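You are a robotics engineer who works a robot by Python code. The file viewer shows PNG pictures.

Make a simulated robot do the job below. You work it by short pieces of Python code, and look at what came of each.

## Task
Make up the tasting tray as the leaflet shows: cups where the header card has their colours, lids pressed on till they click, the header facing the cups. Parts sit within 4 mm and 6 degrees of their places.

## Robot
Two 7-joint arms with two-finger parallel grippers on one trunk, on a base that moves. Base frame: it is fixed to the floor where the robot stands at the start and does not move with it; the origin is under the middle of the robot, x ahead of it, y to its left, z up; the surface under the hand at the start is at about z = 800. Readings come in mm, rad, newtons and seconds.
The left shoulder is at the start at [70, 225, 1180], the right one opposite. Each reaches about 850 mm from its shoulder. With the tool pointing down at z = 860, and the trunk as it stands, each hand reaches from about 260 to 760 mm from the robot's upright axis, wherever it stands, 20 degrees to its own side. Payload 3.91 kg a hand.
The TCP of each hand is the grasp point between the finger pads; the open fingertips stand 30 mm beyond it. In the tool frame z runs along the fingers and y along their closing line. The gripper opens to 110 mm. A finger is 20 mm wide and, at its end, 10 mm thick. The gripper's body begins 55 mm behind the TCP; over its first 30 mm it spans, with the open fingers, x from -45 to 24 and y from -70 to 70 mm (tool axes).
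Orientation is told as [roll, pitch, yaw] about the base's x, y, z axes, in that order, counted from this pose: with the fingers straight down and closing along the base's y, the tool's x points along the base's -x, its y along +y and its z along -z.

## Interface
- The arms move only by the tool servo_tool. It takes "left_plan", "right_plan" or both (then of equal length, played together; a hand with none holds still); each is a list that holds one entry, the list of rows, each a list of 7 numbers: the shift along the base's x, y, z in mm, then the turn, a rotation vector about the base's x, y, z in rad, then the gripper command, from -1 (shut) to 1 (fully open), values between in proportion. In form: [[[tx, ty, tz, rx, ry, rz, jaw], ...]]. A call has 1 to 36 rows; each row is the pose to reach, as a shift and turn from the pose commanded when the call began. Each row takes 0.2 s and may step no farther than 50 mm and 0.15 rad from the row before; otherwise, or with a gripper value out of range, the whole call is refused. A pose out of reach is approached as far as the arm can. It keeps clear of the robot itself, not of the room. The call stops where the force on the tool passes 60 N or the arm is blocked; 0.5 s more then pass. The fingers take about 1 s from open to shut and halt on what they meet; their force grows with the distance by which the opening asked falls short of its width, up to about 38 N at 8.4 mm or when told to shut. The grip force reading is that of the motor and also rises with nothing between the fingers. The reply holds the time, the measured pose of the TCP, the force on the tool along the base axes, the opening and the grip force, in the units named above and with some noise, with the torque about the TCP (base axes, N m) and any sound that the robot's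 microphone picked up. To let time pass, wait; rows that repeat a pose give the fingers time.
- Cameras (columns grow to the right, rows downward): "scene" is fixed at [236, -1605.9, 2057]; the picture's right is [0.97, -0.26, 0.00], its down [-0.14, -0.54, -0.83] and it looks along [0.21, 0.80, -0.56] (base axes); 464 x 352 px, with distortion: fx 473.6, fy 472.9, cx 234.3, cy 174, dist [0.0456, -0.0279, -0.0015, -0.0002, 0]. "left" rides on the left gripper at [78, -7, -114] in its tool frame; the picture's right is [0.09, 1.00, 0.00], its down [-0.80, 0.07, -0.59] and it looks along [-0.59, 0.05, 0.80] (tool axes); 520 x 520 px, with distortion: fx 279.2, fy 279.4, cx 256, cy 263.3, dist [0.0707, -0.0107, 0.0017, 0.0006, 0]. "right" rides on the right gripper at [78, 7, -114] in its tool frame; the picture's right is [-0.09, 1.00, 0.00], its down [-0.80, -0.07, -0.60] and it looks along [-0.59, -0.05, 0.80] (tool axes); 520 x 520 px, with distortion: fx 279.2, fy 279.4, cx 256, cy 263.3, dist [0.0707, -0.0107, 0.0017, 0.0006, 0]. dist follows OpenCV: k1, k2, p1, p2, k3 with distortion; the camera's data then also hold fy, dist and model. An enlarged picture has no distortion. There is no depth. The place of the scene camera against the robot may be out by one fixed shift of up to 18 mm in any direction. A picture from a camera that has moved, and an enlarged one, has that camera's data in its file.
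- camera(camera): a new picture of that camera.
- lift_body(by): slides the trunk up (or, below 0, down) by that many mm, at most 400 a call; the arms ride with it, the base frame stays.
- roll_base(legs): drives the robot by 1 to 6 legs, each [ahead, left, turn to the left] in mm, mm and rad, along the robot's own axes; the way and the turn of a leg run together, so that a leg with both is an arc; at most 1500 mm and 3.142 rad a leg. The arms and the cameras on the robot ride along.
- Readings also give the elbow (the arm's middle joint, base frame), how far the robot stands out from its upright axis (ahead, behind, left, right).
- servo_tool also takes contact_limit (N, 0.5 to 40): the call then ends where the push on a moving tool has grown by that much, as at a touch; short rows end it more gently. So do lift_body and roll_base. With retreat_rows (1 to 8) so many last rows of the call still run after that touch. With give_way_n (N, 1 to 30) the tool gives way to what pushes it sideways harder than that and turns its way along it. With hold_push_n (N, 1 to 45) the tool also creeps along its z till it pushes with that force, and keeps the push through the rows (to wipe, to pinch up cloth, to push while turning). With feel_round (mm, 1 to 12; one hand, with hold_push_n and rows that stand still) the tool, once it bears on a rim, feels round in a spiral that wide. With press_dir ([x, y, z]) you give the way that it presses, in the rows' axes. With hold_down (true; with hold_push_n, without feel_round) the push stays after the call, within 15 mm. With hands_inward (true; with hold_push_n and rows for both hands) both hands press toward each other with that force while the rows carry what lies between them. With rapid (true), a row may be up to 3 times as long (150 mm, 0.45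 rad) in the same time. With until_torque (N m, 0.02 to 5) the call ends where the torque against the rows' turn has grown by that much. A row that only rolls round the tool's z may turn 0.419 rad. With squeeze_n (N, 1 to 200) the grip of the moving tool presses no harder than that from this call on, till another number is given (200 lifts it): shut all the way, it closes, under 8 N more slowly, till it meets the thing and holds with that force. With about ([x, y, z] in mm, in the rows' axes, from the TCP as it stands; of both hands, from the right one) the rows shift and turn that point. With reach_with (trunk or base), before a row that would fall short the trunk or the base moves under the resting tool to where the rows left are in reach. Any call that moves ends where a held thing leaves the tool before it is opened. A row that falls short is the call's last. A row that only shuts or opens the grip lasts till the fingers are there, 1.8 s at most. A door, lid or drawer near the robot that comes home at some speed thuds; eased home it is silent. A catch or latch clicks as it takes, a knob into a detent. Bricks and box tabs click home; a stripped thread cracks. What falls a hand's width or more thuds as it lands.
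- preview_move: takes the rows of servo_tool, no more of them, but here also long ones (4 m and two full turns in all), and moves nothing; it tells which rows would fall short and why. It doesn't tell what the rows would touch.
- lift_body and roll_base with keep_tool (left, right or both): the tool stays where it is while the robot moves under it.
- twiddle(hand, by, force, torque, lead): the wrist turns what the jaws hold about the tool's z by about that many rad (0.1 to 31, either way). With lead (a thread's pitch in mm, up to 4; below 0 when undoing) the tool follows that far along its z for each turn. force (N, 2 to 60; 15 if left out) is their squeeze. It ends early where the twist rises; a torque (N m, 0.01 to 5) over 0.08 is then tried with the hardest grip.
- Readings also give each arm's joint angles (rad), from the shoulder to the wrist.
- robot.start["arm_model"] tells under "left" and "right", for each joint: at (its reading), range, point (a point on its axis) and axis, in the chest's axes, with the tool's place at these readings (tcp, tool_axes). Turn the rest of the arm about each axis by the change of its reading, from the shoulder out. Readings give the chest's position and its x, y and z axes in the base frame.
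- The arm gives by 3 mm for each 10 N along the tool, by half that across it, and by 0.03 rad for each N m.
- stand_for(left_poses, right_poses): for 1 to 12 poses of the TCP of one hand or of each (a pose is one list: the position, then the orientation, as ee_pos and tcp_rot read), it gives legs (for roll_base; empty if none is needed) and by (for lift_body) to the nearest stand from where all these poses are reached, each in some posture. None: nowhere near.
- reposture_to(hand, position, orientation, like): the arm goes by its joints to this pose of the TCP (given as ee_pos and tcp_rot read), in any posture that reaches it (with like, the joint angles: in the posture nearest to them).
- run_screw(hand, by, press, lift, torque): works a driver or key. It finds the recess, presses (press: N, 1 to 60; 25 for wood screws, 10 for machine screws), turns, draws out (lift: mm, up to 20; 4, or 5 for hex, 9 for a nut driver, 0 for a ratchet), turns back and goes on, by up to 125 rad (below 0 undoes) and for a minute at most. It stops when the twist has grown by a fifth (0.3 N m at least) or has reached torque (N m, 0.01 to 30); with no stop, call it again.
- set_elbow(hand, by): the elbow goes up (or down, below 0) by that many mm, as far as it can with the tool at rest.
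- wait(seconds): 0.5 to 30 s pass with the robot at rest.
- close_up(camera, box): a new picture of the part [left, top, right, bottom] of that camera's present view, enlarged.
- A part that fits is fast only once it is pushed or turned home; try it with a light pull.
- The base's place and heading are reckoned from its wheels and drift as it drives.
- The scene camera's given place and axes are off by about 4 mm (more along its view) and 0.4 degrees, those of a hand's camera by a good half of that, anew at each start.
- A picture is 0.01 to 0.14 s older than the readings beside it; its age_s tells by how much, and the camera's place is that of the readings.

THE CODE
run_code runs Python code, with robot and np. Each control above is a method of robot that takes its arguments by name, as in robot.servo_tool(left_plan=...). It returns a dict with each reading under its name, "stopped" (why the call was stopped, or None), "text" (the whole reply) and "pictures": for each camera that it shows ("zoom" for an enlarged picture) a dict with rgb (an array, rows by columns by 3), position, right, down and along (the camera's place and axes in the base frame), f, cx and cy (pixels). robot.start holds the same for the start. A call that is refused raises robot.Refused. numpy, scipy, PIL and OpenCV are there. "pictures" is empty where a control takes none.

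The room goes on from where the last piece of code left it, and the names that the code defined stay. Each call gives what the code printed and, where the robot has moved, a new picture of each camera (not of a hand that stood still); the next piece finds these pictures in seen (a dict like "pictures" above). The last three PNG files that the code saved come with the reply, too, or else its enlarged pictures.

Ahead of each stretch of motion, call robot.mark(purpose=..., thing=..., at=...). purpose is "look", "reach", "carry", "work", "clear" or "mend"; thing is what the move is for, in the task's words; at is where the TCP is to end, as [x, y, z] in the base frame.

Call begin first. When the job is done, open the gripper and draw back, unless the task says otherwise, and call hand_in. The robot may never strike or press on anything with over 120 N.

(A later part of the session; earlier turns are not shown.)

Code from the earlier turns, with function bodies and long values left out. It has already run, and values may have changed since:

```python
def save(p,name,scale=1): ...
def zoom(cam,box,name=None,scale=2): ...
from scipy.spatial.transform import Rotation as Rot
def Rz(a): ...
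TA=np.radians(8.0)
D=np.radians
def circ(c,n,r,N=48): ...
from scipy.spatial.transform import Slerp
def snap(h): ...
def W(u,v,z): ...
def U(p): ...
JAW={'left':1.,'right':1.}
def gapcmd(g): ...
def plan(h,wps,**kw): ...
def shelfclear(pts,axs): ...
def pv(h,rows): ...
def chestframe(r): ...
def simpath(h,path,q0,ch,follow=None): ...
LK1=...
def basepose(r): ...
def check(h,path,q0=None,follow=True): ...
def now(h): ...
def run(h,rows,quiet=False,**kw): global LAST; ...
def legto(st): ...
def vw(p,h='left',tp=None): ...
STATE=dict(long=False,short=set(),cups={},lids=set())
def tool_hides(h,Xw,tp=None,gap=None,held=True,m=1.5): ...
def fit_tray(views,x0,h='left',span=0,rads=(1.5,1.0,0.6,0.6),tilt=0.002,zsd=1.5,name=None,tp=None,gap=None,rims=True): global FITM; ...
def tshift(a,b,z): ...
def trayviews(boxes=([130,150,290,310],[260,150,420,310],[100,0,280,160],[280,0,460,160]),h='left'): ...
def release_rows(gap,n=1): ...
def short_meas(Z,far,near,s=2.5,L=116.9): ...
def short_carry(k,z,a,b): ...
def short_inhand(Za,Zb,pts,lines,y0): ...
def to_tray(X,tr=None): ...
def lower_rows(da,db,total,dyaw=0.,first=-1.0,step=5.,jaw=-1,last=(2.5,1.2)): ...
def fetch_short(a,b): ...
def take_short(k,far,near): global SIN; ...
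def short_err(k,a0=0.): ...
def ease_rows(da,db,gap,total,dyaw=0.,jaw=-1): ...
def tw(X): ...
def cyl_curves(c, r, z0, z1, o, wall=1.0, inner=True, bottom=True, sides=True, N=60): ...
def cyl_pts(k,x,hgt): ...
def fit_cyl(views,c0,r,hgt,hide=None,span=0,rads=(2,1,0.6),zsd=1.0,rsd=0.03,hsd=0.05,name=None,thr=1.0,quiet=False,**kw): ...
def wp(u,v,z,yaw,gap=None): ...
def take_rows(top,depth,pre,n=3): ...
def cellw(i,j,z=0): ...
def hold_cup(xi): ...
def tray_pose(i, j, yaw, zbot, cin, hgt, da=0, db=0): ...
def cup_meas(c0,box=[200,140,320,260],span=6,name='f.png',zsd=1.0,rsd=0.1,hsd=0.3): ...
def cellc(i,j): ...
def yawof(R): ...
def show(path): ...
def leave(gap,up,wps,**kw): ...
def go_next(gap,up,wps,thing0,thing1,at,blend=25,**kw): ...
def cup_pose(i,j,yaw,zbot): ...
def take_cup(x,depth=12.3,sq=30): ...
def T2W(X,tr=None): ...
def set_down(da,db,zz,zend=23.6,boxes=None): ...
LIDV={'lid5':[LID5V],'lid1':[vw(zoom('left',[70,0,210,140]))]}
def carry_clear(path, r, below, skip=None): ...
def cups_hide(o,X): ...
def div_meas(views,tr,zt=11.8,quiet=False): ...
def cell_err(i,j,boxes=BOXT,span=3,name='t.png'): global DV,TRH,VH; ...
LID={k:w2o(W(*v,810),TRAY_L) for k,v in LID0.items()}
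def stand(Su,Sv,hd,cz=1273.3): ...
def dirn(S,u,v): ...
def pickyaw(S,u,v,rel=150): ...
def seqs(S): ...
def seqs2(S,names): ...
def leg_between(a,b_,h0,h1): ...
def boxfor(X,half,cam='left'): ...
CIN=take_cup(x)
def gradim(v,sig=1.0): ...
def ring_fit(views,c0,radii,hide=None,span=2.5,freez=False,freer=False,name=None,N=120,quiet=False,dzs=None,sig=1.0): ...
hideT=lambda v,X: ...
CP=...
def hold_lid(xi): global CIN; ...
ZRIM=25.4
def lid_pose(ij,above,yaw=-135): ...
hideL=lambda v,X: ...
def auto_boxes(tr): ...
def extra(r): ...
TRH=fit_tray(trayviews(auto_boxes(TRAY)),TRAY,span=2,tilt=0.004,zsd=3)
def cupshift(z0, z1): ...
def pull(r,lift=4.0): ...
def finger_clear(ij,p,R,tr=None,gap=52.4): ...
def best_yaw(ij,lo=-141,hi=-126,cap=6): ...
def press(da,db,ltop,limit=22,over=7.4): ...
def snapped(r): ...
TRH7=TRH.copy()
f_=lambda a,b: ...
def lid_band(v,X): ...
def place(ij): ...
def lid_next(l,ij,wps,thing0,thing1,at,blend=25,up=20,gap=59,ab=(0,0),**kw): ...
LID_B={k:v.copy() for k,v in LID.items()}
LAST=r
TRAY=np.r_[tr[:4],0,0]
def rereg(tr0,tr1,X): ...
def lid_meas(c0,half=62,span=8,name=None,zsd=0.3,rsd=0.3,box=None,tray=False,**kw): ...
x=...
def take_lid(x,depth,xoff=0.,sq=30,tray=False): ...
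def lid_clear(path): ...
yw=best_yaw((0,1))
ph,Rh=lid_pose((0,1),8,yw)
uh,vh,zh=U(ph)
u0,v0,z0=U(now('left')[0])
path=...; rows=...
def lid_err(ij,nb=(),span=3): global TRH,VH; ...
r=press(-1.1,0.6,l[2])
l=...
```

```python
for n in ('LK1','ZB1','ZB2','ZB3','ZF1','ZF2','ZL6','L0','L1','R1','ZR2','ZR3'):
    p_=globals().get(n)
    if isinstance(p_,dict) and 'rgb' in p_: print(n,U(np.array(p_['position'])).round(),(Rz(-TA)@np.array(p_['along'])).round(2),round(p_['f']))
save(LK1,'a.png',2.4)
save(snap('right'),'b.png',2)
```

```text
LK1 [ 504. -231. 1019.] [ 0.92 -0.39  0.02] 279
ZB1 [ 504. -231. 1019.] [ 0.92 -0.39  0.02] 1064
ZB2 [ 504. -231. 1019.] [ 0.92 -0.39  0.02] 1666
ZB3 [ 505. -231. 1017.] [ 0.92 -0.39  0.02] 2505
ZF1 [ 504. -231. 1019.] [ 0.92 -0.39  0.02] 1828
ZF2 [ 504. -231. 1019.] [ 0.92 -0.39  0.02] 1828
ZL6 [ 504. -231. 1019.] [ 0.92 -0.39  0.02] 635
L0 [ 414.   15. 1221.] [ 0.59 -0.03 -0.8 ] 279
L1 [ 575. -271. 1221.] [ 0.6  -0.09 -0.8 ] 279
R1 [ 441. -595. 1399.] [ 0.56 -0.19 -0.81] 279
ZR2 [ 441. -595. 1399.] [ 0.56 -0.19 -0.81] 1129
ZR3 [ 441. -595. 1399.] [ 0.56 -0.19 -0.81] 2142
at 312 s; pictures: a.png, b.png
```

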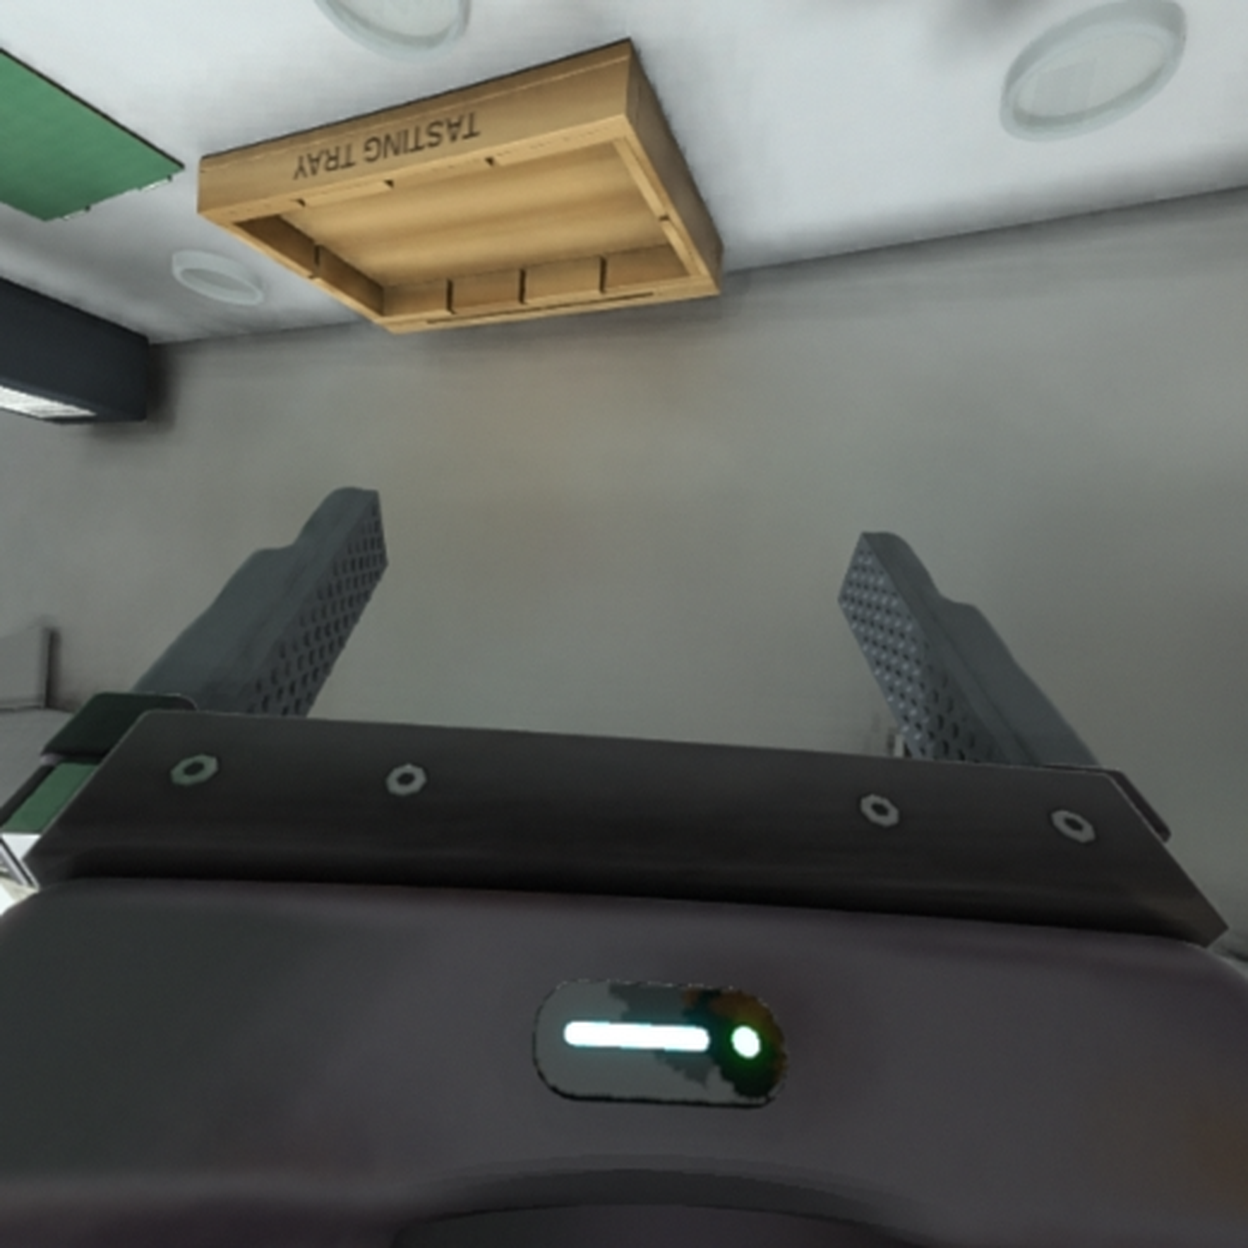

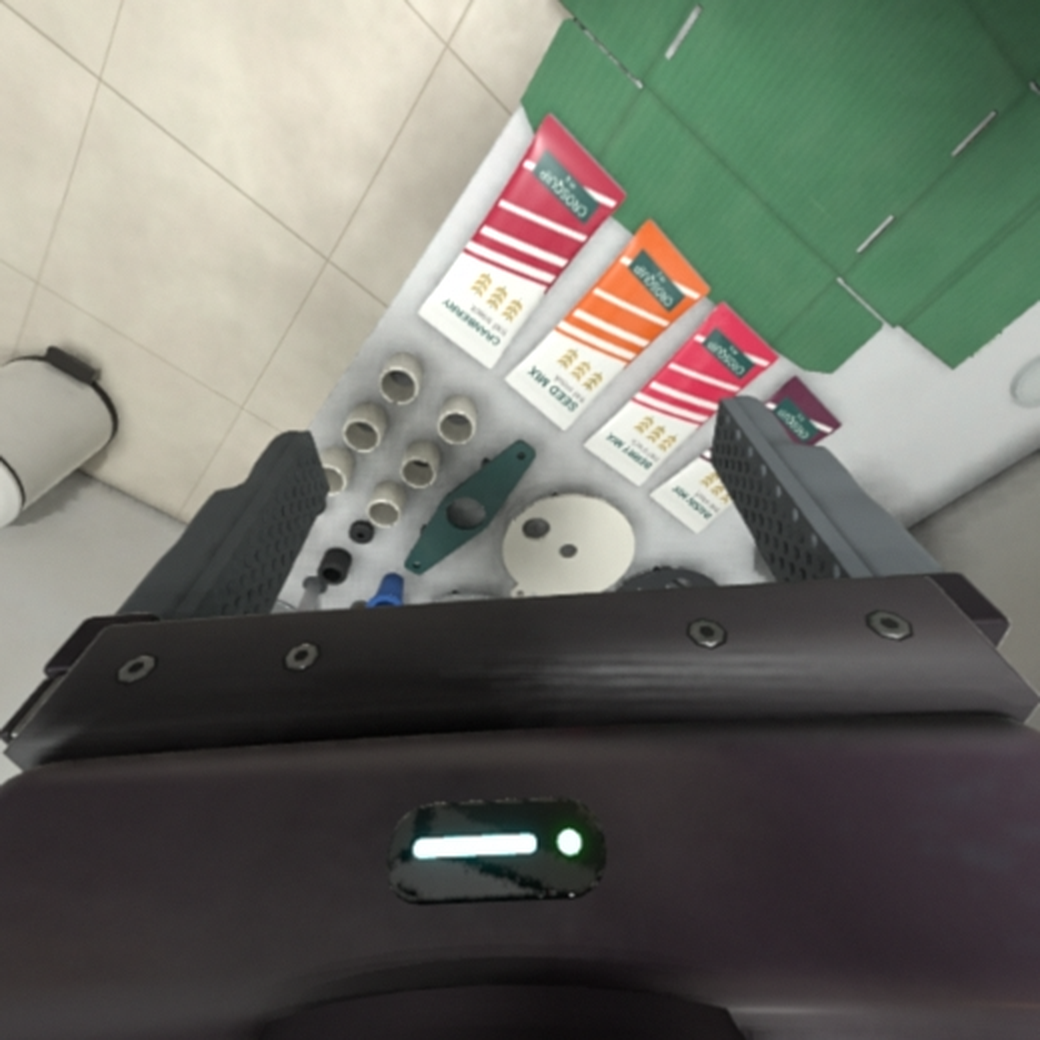

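```python
x7=fit_cyl(LIDV['lid7'][-1:],LID_B['lid7']*[1,1,0]+[0,0,810.3],26.2,8.95,span=6,zsd=0.3,rsd=0.3,hsd=0.3,wall=4.15,sides=False,rads=(1.2,0.8,0.5),thr=0.5)
TRAY=np.r_[W(783.8,-458.5,828.8),TA+D(0.8),0,0];LID['lid7']=rereg(TRH7,TRAY,x7[:3]);print(U(LID['lid7']))
c=U(LID['lid7']);u0,v0,z0=U(now('left')[0])
WPS=[wp(u0+1,v0-30,901,-131,62),wp(820,-595,894,-121,66),wp(c[0]-2,c[1]+24,858,-118),wp(c[0],c[1],848,-118)]
r=lid_next(l,(0,1),WPS,'lid for the white cup','lid',W(c[0],c[1],832))
if r: x=lid_meas(W(c[0],c[1],810.3),box=[195,140,325,270],span=6,name='f.png',zsd=3,rsd=0.01)
```

```text
cyl [ 832.72 -683.67  810.3 ] r 26.26 h 8.92 n 76 inl 0.96 med 0.02
[ 833.02 -681.1   810.3 ]
sim ok True J6 -1.95 -1.61 J5 0.28 0.4 shelf 28 end q [ 0.63 -0.02 -0.05  0.98  0.39 -1.61 -1.61]
10 rows: every row is in reach
released 58.7 [0.9, 0.2, -0.4] []
left t=315.5 uvz=[ 832.9  -681.38  847.95] rpy=[   0.     -0.07 -118.02] F=[-0.4, -0.3, 0.8] M=[-0.02, -0.03, -0.02] gap=65.8 grip=0.0
   q=[0.606, -0.016, -0.047, 1.021, 0.347, -1.628, -1.574] elbow=[ 574. -435. 1038.] chestz=1274.3 shelf=69 stopped=None
   !! ["left joints allow a turn about the tool's z of: [3.142, -5.934]"]
cyl [ 834.87 -681.65  811.37] r 26.20 h 8.96 n 77 inl 1.00 med 0.02
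   in tool [ 0.74  1.86 36.58]
at 315 s; pictures: scene, left, f.png
```

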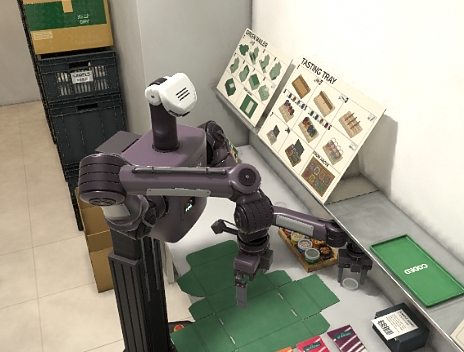

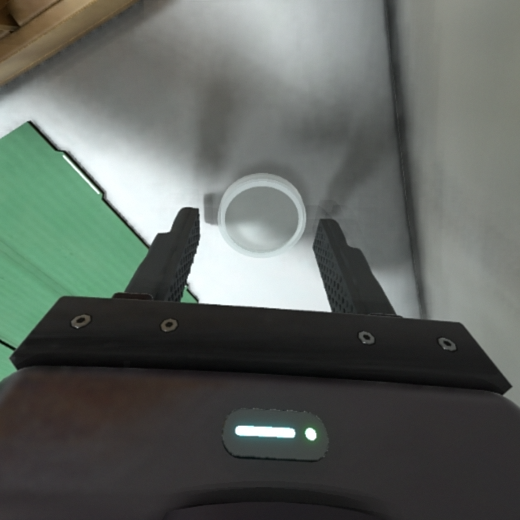

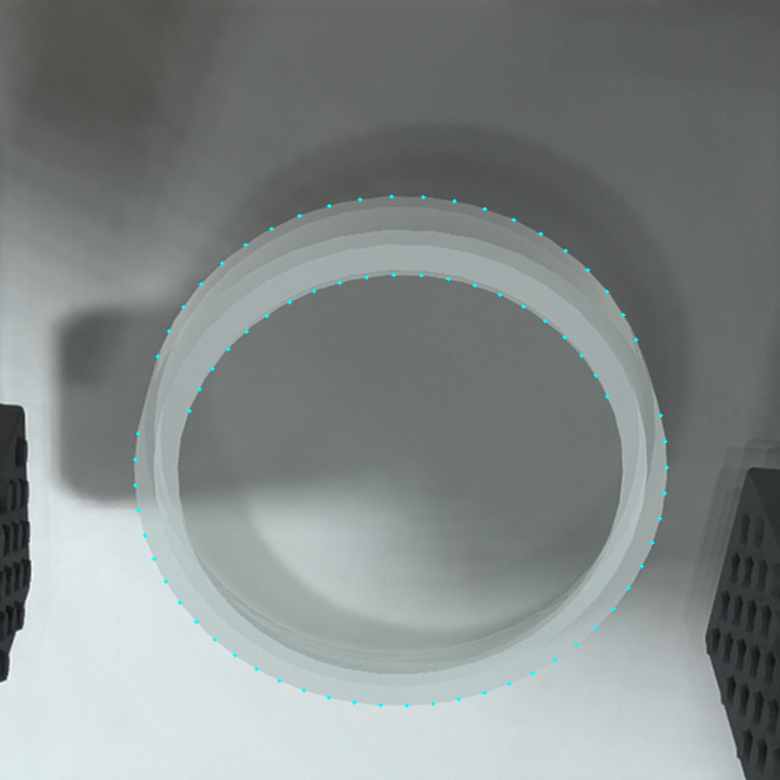

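```python
xi=take_lid(x,7.3,xoff=0.5)
yw=best_yaw((0,2));ph,Rh=lid_pose((0,2),8,yw);uh,vh,zh=U(ph);u0,v0,z0=U(now('left')[0])
rows,path=plan('left',[(W(u0,v0,z0+14),now('left')[1]),wp(u0-5,v0+26,876,-120),wp(822,-620,899,-124),wp(uh+2,vh-30,899,yw+1.5),(ph,Rh)],blend=18,acc=10,vmax=40,v0=7,v1=6)
check('left',path);show(path);lid_clear(path)
if pv('left',rows) and 50.5<LAST['left_finger_gap']<53:
    robot.mark(purpose='carry',thing='lid for the orange cup',at=[float(k) for k in lid_pose((0,2),-5.5,yw)[0]])
    r=run('left',rows)
    if not r['stopped']: ct,l=lid_err((0,2))
```

```text
down [0.9, 0.1, -0.5] None [ 834.65 -682.17  833.79]
gap 51.4 grip 26.8 F [-0.1, -0.2, 0.4] None
cyl [ 834.15 -682.39  811.73] r 26.20 h 8.96 n 63 inl 1.00 med 0.02
   in tool [-0.33 -0.17 21.88]
yaw -132.5 {'black': 7.0, 'white': 2.9, 'blue': 2.6}
sim ok True J6 -1.92 -1.6 J5 0.24 0.34 shelf 28 end q [ 0.14  0.12  0.22  1.75  0.24 -1.92 -1.98]
(834 -682 841|-118|0) (833 -675 854|-119|0) (830 -657 874|-120|0) (824 -627 893|-123|0) (820 -589 899|-126|0) (817 -550 899|-129|0) (814 -520 898|-131|0) (813 -501 896|-131|0) (812 -491 894|-132|0) (812 -485 893|-132|0)
height over cups {'orange': 8.0, 'black': 8.0, 'white': 4.5}
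10 rows: every row is in reach
left t=321.6 uvz=[ 811.73 -484.99  892.1 ] rpy=[  -0.03   -0.02 -131.66] F=[0.4, 0.2, 0.0] M=[-0.02, 0.04, 0.03] gap=51.4 grip=27.6
   q=[0.133, 0.138, 0.188, 1.751, 0.325, -1.922, -2.03] elbow=[ 517. -309.  981.] chestz=1273.9 shelf=36 stopped=None
   !! ["left joints allow a turn about the tool's z of: [1.745, -1.222]"]
coarse [ 0.  -0.5  0. ] 948.0 450.0
tray [ 783.9  -459.02  827.96] yaw 0.75 tilt [0.01 0.09] n 238 inl 0.95 med 0.09 sd [0.05 0.23 0.2 ] 0.04
cyl [ 811.35 -485.15  870.23] r 26.22 h 9.01 n 63 inl 1.00 med 0.02
   in tool [-0.36 -0.17 21.87]
ring [ 811.42 -485.6   853.3 ] dr 0.00 n 104 q 1.60
target rim [ 27.13 -26.94] was [ 27.55 -27.  ]
lid top in tray [ 27.07 -26.44  42.32] skirt above rim 8.0 err direct [ 0.06 -0.49] err by map [ 0.48 -0.56]
finger gaps after correction {'black': 6.8, 'white': 3.2, 'blue': 2.3}
at 322 s; pictures: scene, left, f.png, a.png
```

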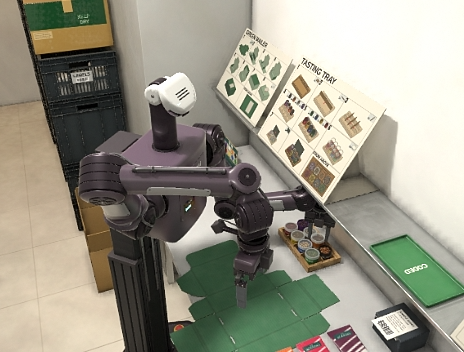

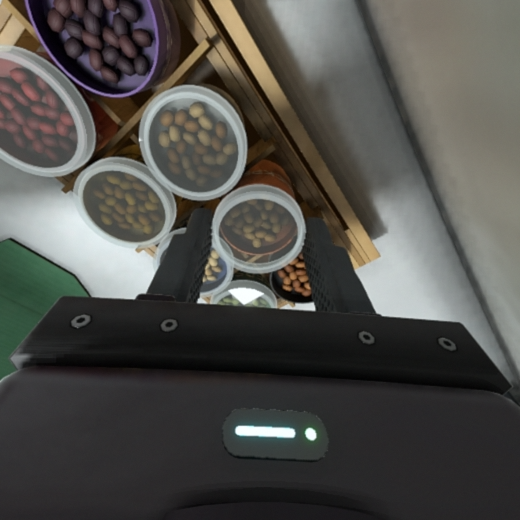

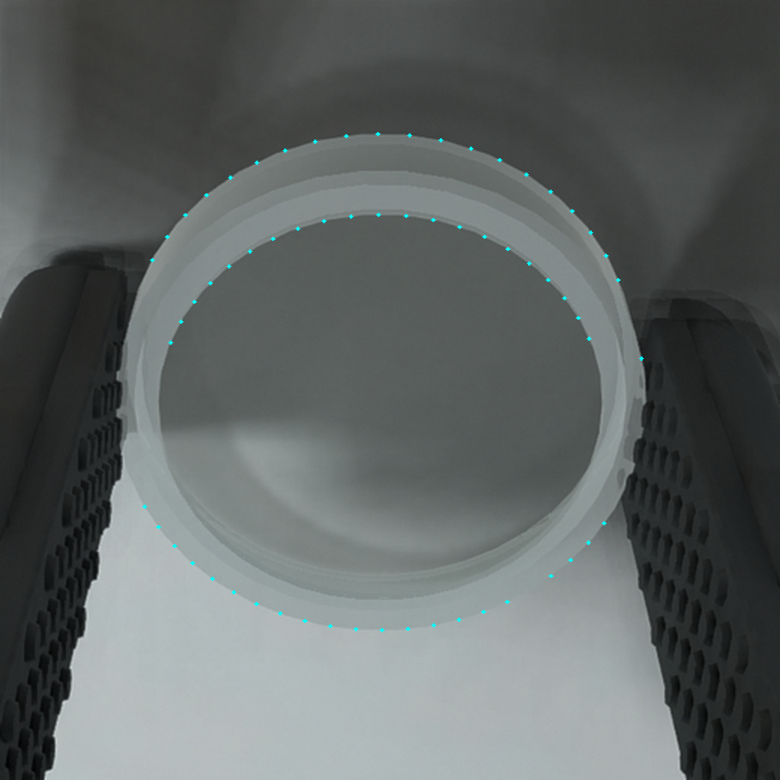

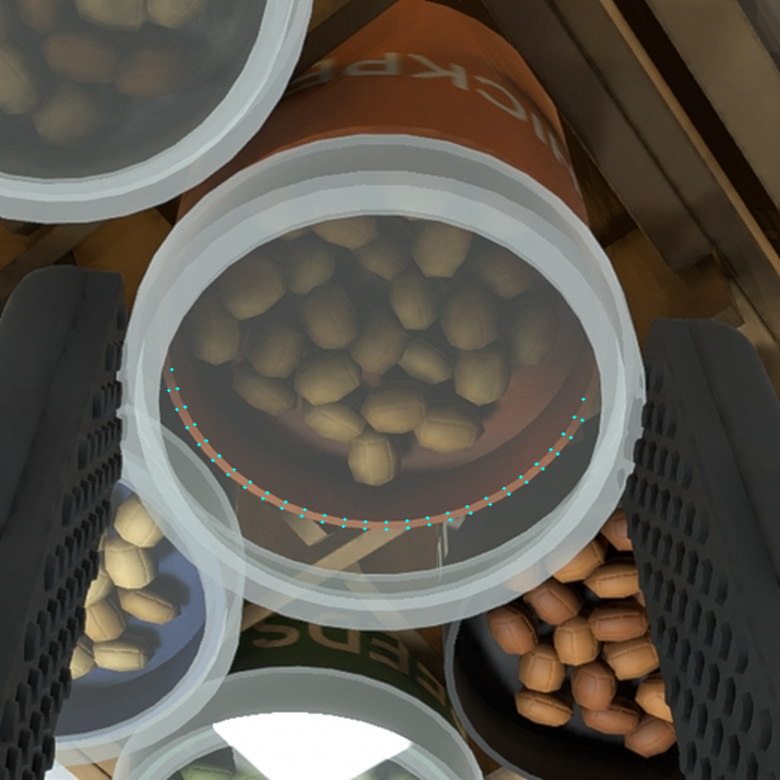

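```python
robot.mark(purpose='work',thing='lid for the orange cup',at=[float(k) for k in lid_pose((0,2),-5.5,yw)[0]])
r=press(0.2,-0.45,l[2])
if snapped(r): l=pull(r,lift=4.5)
else: zoom('left',[180,140,340,300],'z.png',2.4)
```

```text
coarse [-0.5  0.   0. ] 1008.0 575.0
tray [ 783.59 -458.95  822.08] yaw 0.80 tilt [0.07 0.07] n 250 inl 0.98 med 0.06 sd [0.06 0.44 0.4 ] 0.04
9 rows; F [-2.6, 1.2, 13.7] M [0.04, 0.09, 0.0] gap 51.4 ['heard: snap'] lid top [ 27.46 -27.05  28.63]
coarse [ 0.  -1.5  0. ] 1019.0 577.0
tray [ 783.72 -459.34  829.5 ] yaw 0.85 tilt [0.05 0.02] n 250 inl 0.96 med 0.06 sd [0.06 0.44 0.39] 0.04
F [0.1, 0.6, 0.6] gap 51.4 lid top [ 27.4  -26.59  31.47] contents shift vs lid (array([0., 0.]), 1.0) []
at 325 s; pictures: scene, left, p.png
```

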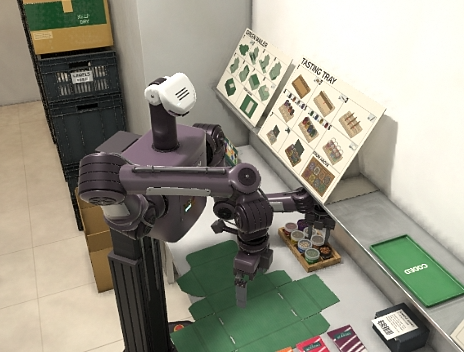

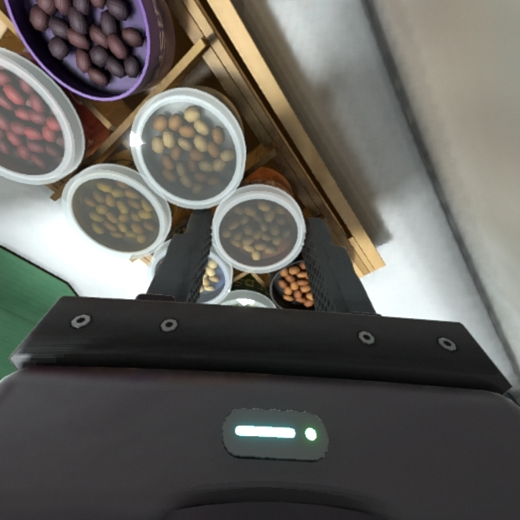

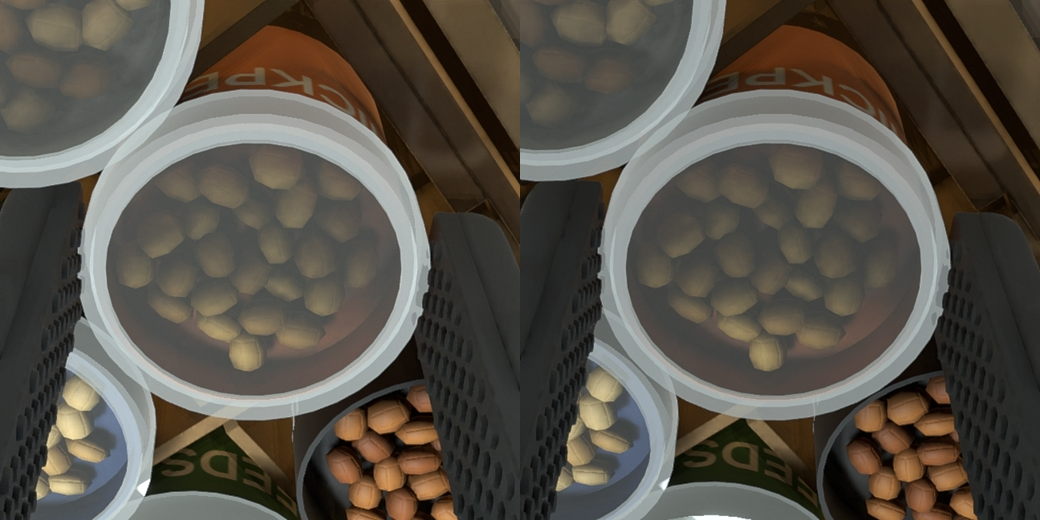

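```python
VBR=-227.
def bracketclear(pts,axs):
    def dist(c,r):
        u,v,z=U(c);d2=max((1071+0.43*(900-u)-z)/1.088,0)
        if u<719: d2=max(d2,np.hypot(719-u,max(1149-z,0)))
        return np.hypot(max(abs(v-VBR)-4,0),d2)-r
    d=[dist(pts[3]+(pts[4]-pts[3])*t,38) for t in np.linspace(0,0.9,14)]
    for c,a,r,hl in ((pts[5],axs[5],32,34),(pts[4],axs[4],24,45),(pts[4],axs[4],32,32)):
        d+=[dist(q,0) for s in(-1,0,1) for q in circ(c+s*hl*a,a,r,17)]
    return min(d)
def densify(path,n=3):
    out=[];a=now('left')+(0,)
    for b_ in path:
        sl=Slerp([0,1],Rot.from_matrix([a[1],b_[1]]))
        out+=[(a[0]+(b_[0]-a[0])*k/n,sl(k/n).as_matrix(),b_[2]) for k in range(1,n+1)];a=b_
    return out
def check(h,path,q0=None,follow=True):
    o=simpath(h,densify(path,2),LAST[h+'_joint angles'] if q0 is None else q0,chestframe(LAST));br=[bracketclear(k[2],k[3]) for k in o]
    print('sim ok',all(k[1] for k in o),'J6',min(k[0][5] for k in o).round(2),max(k[0][5] for k in o).round(2),'shelf %.0f'%min(shelfclear(k[2],k[3]) for k in o),'bracket %.0f at row %.1f'%(min(br),(np.argmin(br)+1)/2),'end q',o[-1][0])
c=U(LID['lid5']);u0,v0,z0=U(now('left')[0]);print(c)
WPS5=[wp(u0-14,v0+30,901,-130,62),wp(745,-335,895,-120,66),wp(738,-275,866,-112),wp(775,-222,850,-105),wp(c[0],c[1],846,-103)]
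t,R=now('left');js=JAW['left'];rows,path=plan('left',[(t+[0,0,17],R,gapcmd(59))]+WPS5,blend=25,v0=11);check('left',path);pv('left',rows);show(path)
```

```text
[ 805.15 -187.84  809.7 ]
sim ok True J6 -1.96 -1.81 shelf 28 bracket 33 at row 10.5 end q [-0.07  0.08  0.92  1.77  0.46 -1.81 -2.38]
11 rows: every row is in reach
(812 -485 893|-132|38) (803 -466 900|-131|61) (786 -428 900|-128|63) (768 -387 898|-124|64) (750 -346 895|-121|66) (742 -305 881|-116|66) (746 -267 864|-111|66) (769 -231 853|-106|66) (789 -206 848|-104|66) (800 -194 847|-103|66) (805 -188 846|-103|66)
at 325 s; pictures: scene
```

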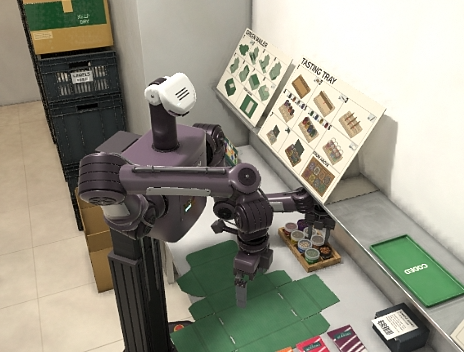

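```python
WPS5=[wp(u0-14,v0+30,901,-130,62),wp(748,-335,896,-120,66),wp(752,-275,868,-112),wp(796,-228,853,-105),wp(c[0],c[1],847,-103)]
rows,path=plan('left',[(t+[0,0,17],R,gapcmd(59))]+WPS5,blend=25,v0=11);show(path)
r=lid_next(l,(0,2),WPS5,'lid for the orange cup','lid',W(c[0],c[1],832))
if r: x=lid_meas(W(c[0],c[1],810.3),box=[195,140,325,270],span=6,name='f.png',zsd=3,rsd=0.01)
zoom('scene',[272,205,350,274],'s.png',2)
```

```text
(812 -485 893|-132|38) (803 -466 900|-131|61) (786 -428 900|-128|63) (769 -386 898|-124|64) (753 -345 895|-121|66) (750 -305 882|-116|66) (761 -267 866|-111|66) (788 -234 855|-106|66) (800 -209 850|-104|66) (803 -195 848|-103|66) (805 -188 847|-103|66)
sim ok True J6 -1.96 -1.82 shelf 28 bracket 30 at row 9.5 end q [-0.07  0.08  0.92  1.77  0.45 -1.82 -2.37]
11 rows: every row is in reach
released 59.3 [-0.5, 0.0, 0.0] []
left t=328.5 uvz=[ 805.21 -187.38  847.21] rpy=[  -0.05   -0.04 -103.05] F=[-0.2, 0.2, 0.5] M=[0.0, -0.01, 0.0] gap=65.6 grip=0.0
   q=[-0.063, 0.075, 0.944, 1.768, 0.412, -1.815, -2.365] elbow=[ 465. -267.  977.] chestz=1274.2 shelf=80 stopped=None
   !! ["left joints allow a turn about the tool's z of: [1.745, -1.745]"]
cyl [ 806.58 -188.65  810.75] r 26.20 h 8.97 n 77 inl 1.00 med 0.02
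   in tool [-0.9   1.66 36.46]
at 329 s; pictures: scene, left, f.png, s.png
```

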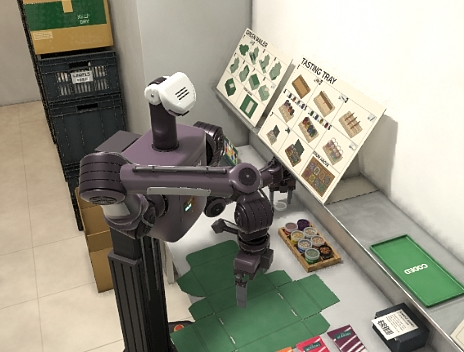

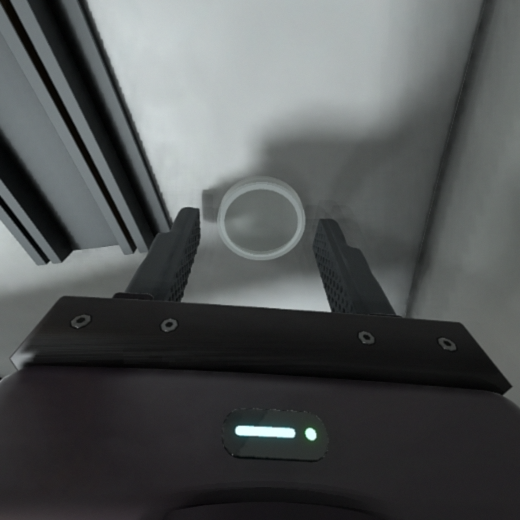

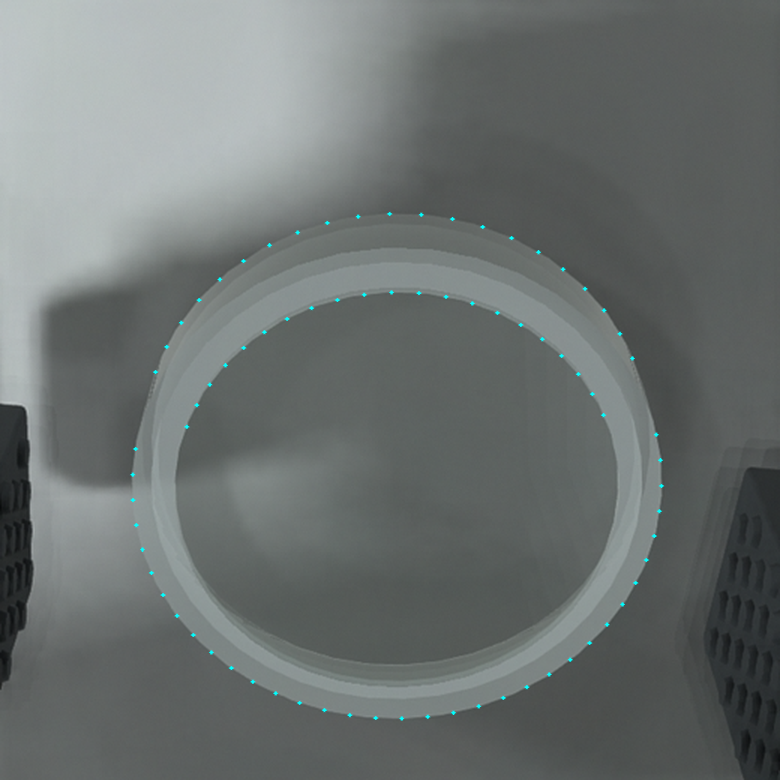

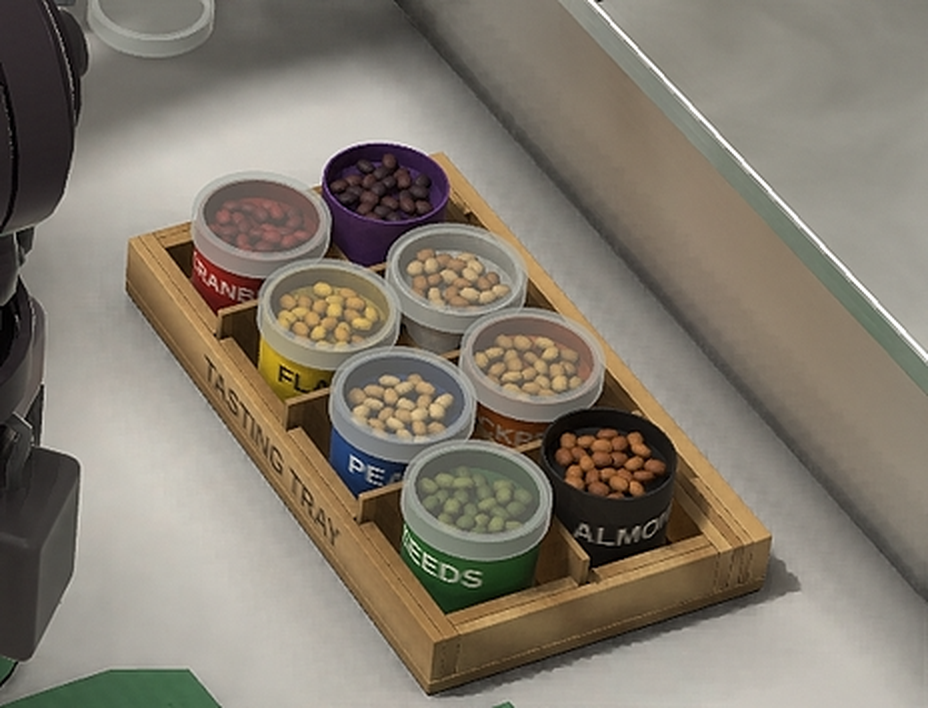

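```python
xi=take_lid(x,7.3,xoff=0.5)
yw=best_yaw((0,3));ph,Rh=lid_pose((0,3),8,yw);uh,vh,zh=U(ph);u0,v0,z0=U(now('left')[0])
rows,path=plan('left',[(W(u0,v0,z0+12),now('left')[1]),wp(u0-14,v0-34,852,-105),wp(748,-262,872,-111),wp(738,-300,899,-117),wp(uh-6,vh+30,900,yw+2),(ph,Rh)],blend=20,acc=10,vmax=40,v0=7,v1=6)
check('left',path);show(path);lid_clear(path);ok=pv('left',rows)
```

```text
down [0.5, -0.6, -0.1] None [ 806.76 -188.91  833.63]
gap 51.4 grip 26.8 F [0.8, 0.4, 0.5] None
cyl [ 807.07 -187.07  811.15] r 26.20 h 8.99 n 64 inl 0.97 med 0.02
   in tool [ 1.73 -0.17 22.58]
yaw -138.0 {'orange': 3.2, 'green': 3.0}
sim ok True J6 -1.96 -1.79 shelf 28 bracket 33 at row 2.0 end q [ 0.25  0.11  0.09  1.63  0.25 -1.9  -1.97]
(807 -189 840|-103|0) (802 -201 847|-104|0) (790 -222 853|-105|0) (766 -246 864|-109|0) (745 -274 880|-113|0) (741 -307 897|-117|0) (752 -344 899|-121|0) (764 -382 899|-124|0) (776 -420 900|-128|0) (788 -458 900|-131|0) (798 -491 900|-134|0) (805 -515 898|-136|0) (808 -530 896|-137|0) (809 -535 895|-137|0) (810 -541 894|-137|0)
height over cups {'yellow': 10.1, 'orange': 4.6, 'green': 4.5, 'black': 8.0, 'white': 10.2, 'purple': 13.5, 'red': 9.2, 'blue': 9.3}
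15 rows: every row is in reach
at 332 s; pictures: scene, left, f.png
```

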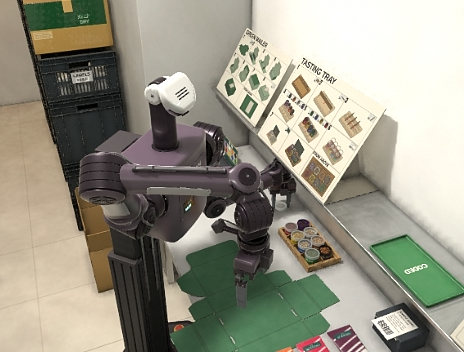

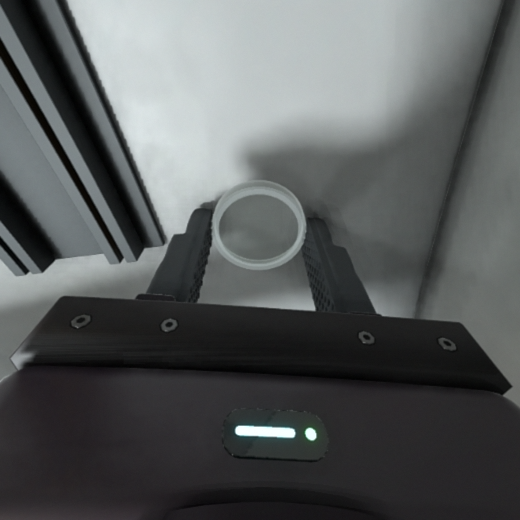

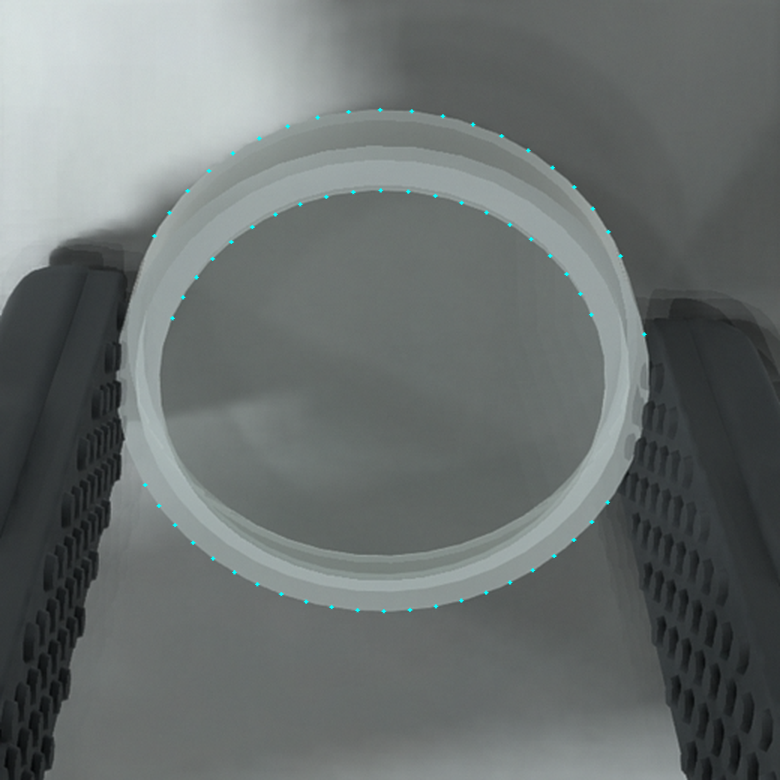

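```python
robot.mark(purpose='carry',thing='lid for the black cup',at=[float(k) for k in lid_pose((0,3),-5.5,yw)[0]])
r=run('left',rows)
if not r['stopped']: ct,l=lid_err((0,3))
```

```text
left t=335.3 uvz=[ 810.59 -540.82  892.4 ] rpy=[  -0.06   -0.02 -137.16] F=[0.3, 0.2, -0.7] M=[0.01, -0.02, -0.01] gap=51.4 grip=26.7
   q=[0.236, 0.108, 0.096, 1.644, 0.258, -1.897, -1.972] elbow=[ 530. -337.  988.] chestz=1273.8 shelf=35 stopped=None
   !! ["left joints allow a turn about the tool's z of: [1.745, -1.396]"]
coarse [0.5 0.  0. ] 636.0 282.0
tray [ 784.83 -456.6   831.4 ] yaw 0.44 tilt [0.05 0.  ] n 152 inl 0.86 med 0.09 sd [0.09 0.43 0.85] 0.08
cyl [ 811.72 -539.49  869.82] r 26.18 h 9.04 n 63 inl 1.00 med 0.03
   in tool [ 1.74 -0.18 22.58]
ring [ 812.76 -537.48  856.73] dr 0.00 n 100 q 1.43
target rim [ 27.31 -81.07] was [ 26.65 -81.6 ]
lid top in tray [ 26.25 -83.07  38.5 ] skirt above rim 4.1 err direct [1.06 2.  ] err by map [0.4  1.47]
finger gaps after correction {'orange': 2.6, 'green': 3.6}
at 335 s; pictures: scene, left, a.png
```

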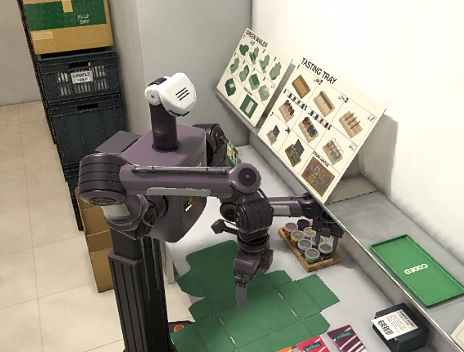

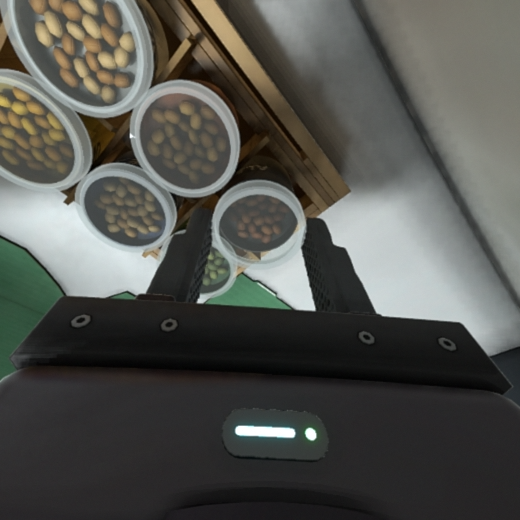

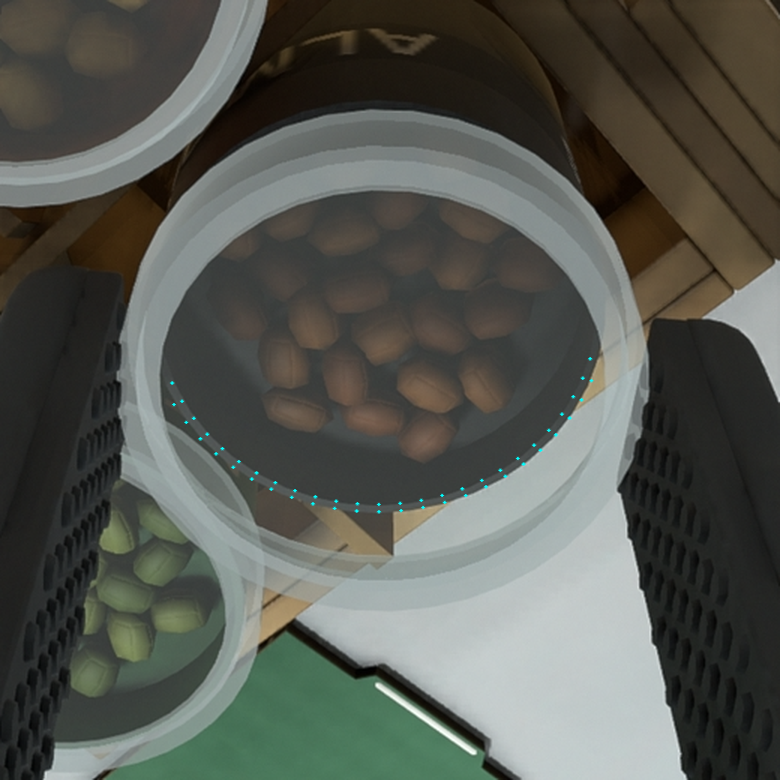

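```python
def lidtop(ij,tr,half=64):
    c0=T2W(np.r_[CP[ij],28.7],tr);v=vw(zoom('left',boxfor(c0,half)))
    return ring_fit([v],c0,(26.2,22.05),lambda v,X:tool_hides('left',X),span=2.5,freez=True,quiet=True)
tr0=TRAY.copy();tops={ij:lidtop(ij,tr0) for ij in ((0,2),(1,2))}
for ij,c_ in tops.items(): print(ij,U(c_))
zt_=np.mean([c_[2] for c_ in tops.values()])-28.7;print('tray z',zt_)
x0_=TRAY.copy();x0_[2]=zt_;TRH=fit_tray(VH,x0_,span=2,tilt=0.002,zsd=0.15)
for ij,c_ in tops.items(): print(ij,to_tray(c_,TRH),CP[ij])
t,R=now('left');v=vw(zoom('left',[190,160,330,300]))
c=ring_fit([v],T2W(np.r_[CP[0,3],ZRIM]),(24.2,23.2),hideL,span=0.75,name='a.png');ct=to_tray(c,TRH);l=to_tray(t+R@CIN,TRH);print(ct,l,ct[:2]-l[:2],CP[0,3]-l[:2])
```

```text
(0, 2) [ 812.38 -484.65  857.5 ]
(1, 2) [ 757.97 -485.77  857.5 ]
tray z 828.8
coarse [0.5 0.  0. ] 636.0 312.0
tray [ 784.66 -457.79  828.84] yaw 0.44 tilt [-0.01 -0.02] n 151 inl 0.87 med 0.10 sd [0.09 0.19 0.15] 0.09
(0, 2) [ 27.53 -27.07  28.65] [ 27.4  -26.59]
(1, 2) [-26.89 -27.78  28.66] [-28.12 -27.8 ]
ring [ 811.64 -538.84  854.27] dr 0.00 n 102 q 1.49
[ 26.37 -81.26  25.4 ] [ 26.44 -81.93  40.96] [-0.07  0.67] [0.21 0.33]
at 335 s; pictures: a.png
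```

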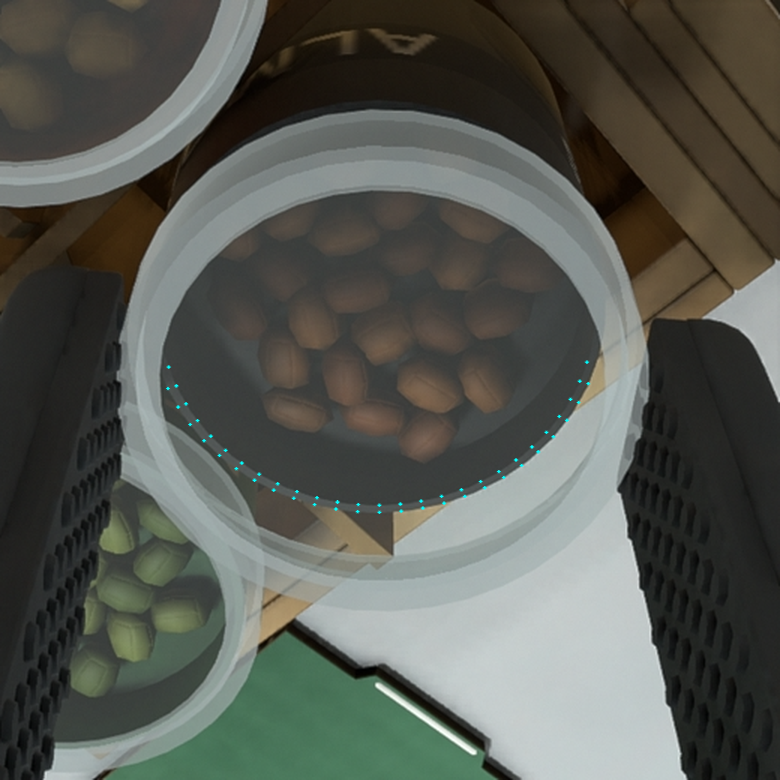

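```python
CP[0,2]=np.array([27.5,-27.0]);CP[1,2]=np.array([-27.1,-27.8])
robot.mark(purpose='work',thing='lid for the black cup',at=[float(k) for k in lid_pose((0,3),-5.5,yw)[0]])
r=press(0.15,0.4,l[2])
if snapped(r):
    l=pull(r,lift=4.5);t,R=now('left');tops={ij:lidtop(ij,TRAY) for ij in ((0,2),(1,2))}
    print('held lid above its neighbours',[round(float((t+R@CIN)[2]-c_[2]),1) for c_ in tops.values()])
else: zoom('left',[180,140,340,300],'z.png',2.4)
```

```text
coarse [0.  0.5 0. ] 580.0 287.0
tray [ 784.58 -456.5   825.04] yaw 0.50 tilt [ 0.09 -0.04] n 140 inl 0.91 med 0.09 sd [0.09 0.36 0.78] 0.08
9 rows; F [-0.7, 0.9, 13.3] M [0.11, 0.13, 0.0] gap 51.4 ['heard: snap'] lid top [ 26.63 -82.9   26.51]
coarse [1. 0. 0.] 603.0 254.0
tray [ 785.31 -456.93  831.52] yaw 0.56 tilt [ 0.08 -0.03] n 149 inl 0.94 med 0.09 sd [0.08 0.35 0.78] 0.08
F [0.1, -0.3, -0.3] gap 51.4 lid top [ 25.64 -82.63  30.25] contents shift vs lid (array([0., 0.]), 1.0) []
held lid above its neighbours [3.2, 2.9]
at 338 s; pictures: scene, left, p.png
```

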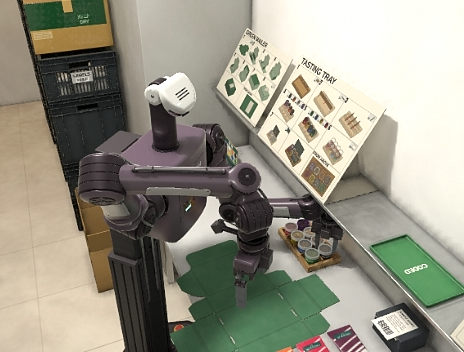

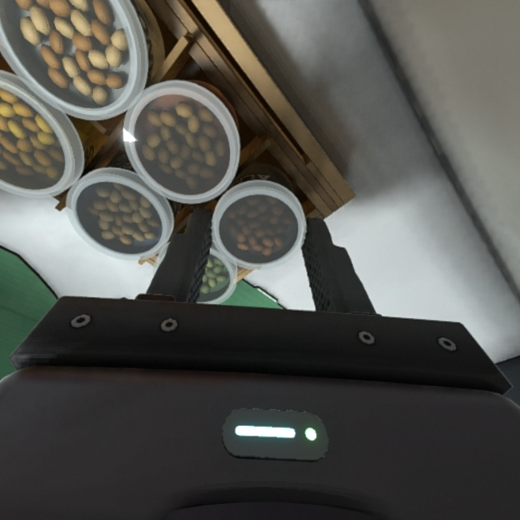

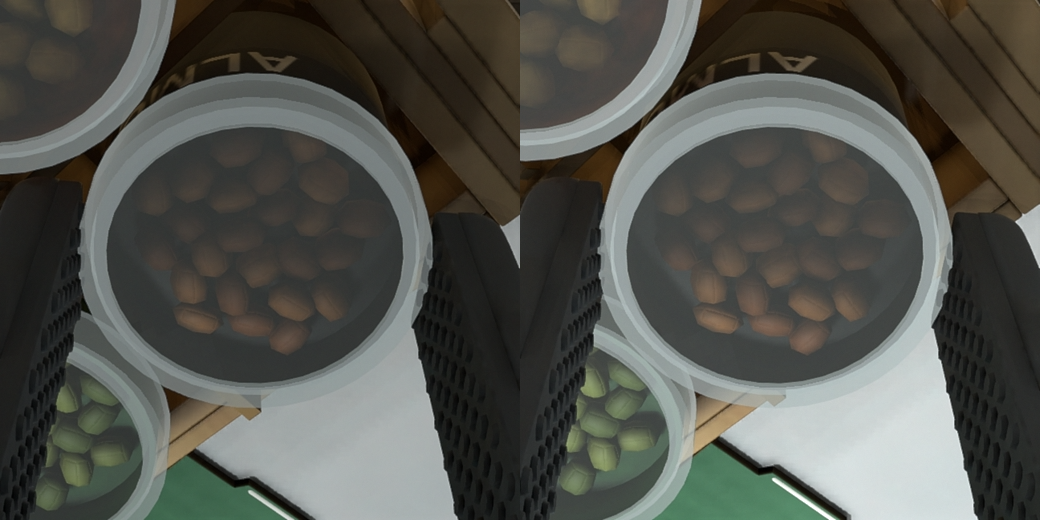

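```python
l=np.array([25.9,-81.6,28.7+3.0]);u0,v0,z0=U(now('left')[0])
WPS=[wp(u0-8,v0+32,902,-134,62),wp(748,-335,896,-118,66),wp(750,-275,872,-108),wp(785,-205,860,-95),wp(800,-130,860,-82)]
r=lid_next(l,(0,3),WPS,'lid for the black cup','lid',W(808,292,832),ab=(0.9,0))
STC=(237,-268,-42,1273.5);print(legto(STC));pb,Rb=now('left');bb,hd=basepose(LAST)
print('hand after drive',U(W(STC[0],STC[1],0)+Rz(TA+D(STC[2])-hd)@(pb-bb)))
```

```text
sim ok True J6 -1.96 -1.85 shelf 27 bracket 27 at row 10.0 end q [-0.08  0.14  1.05  1.73  0.51 -1.85 -2.19]
13 rows: every row is in reach
released 59.3 [0.6, 0.0, -0.3] []
left t=342.3 uvz=[ 799.85 -129.92  860.13] rpy=[ -0.06   0.01 -82.02] F=[0.1, 0.3, -1.1] M=[0.0, 0.01, 0.01] gap=65.5 grip=0.2
   q=[-0.077, 0.141, 1.049, 1.731, 0.522, -1.854, -2.211] elbow=[ 476. -248.  981.] chestz=1274.8 shelf=67 stopped=None
   !! ["left joints allow a turn about the tool's z of: [1.92, -1.396]"]
[-91.19705637123765, 107.6807360403821, 0.04958805432192792]
hand after drive [793.1   38.9  860.13]
at 342 s; pictures: scene, left
```

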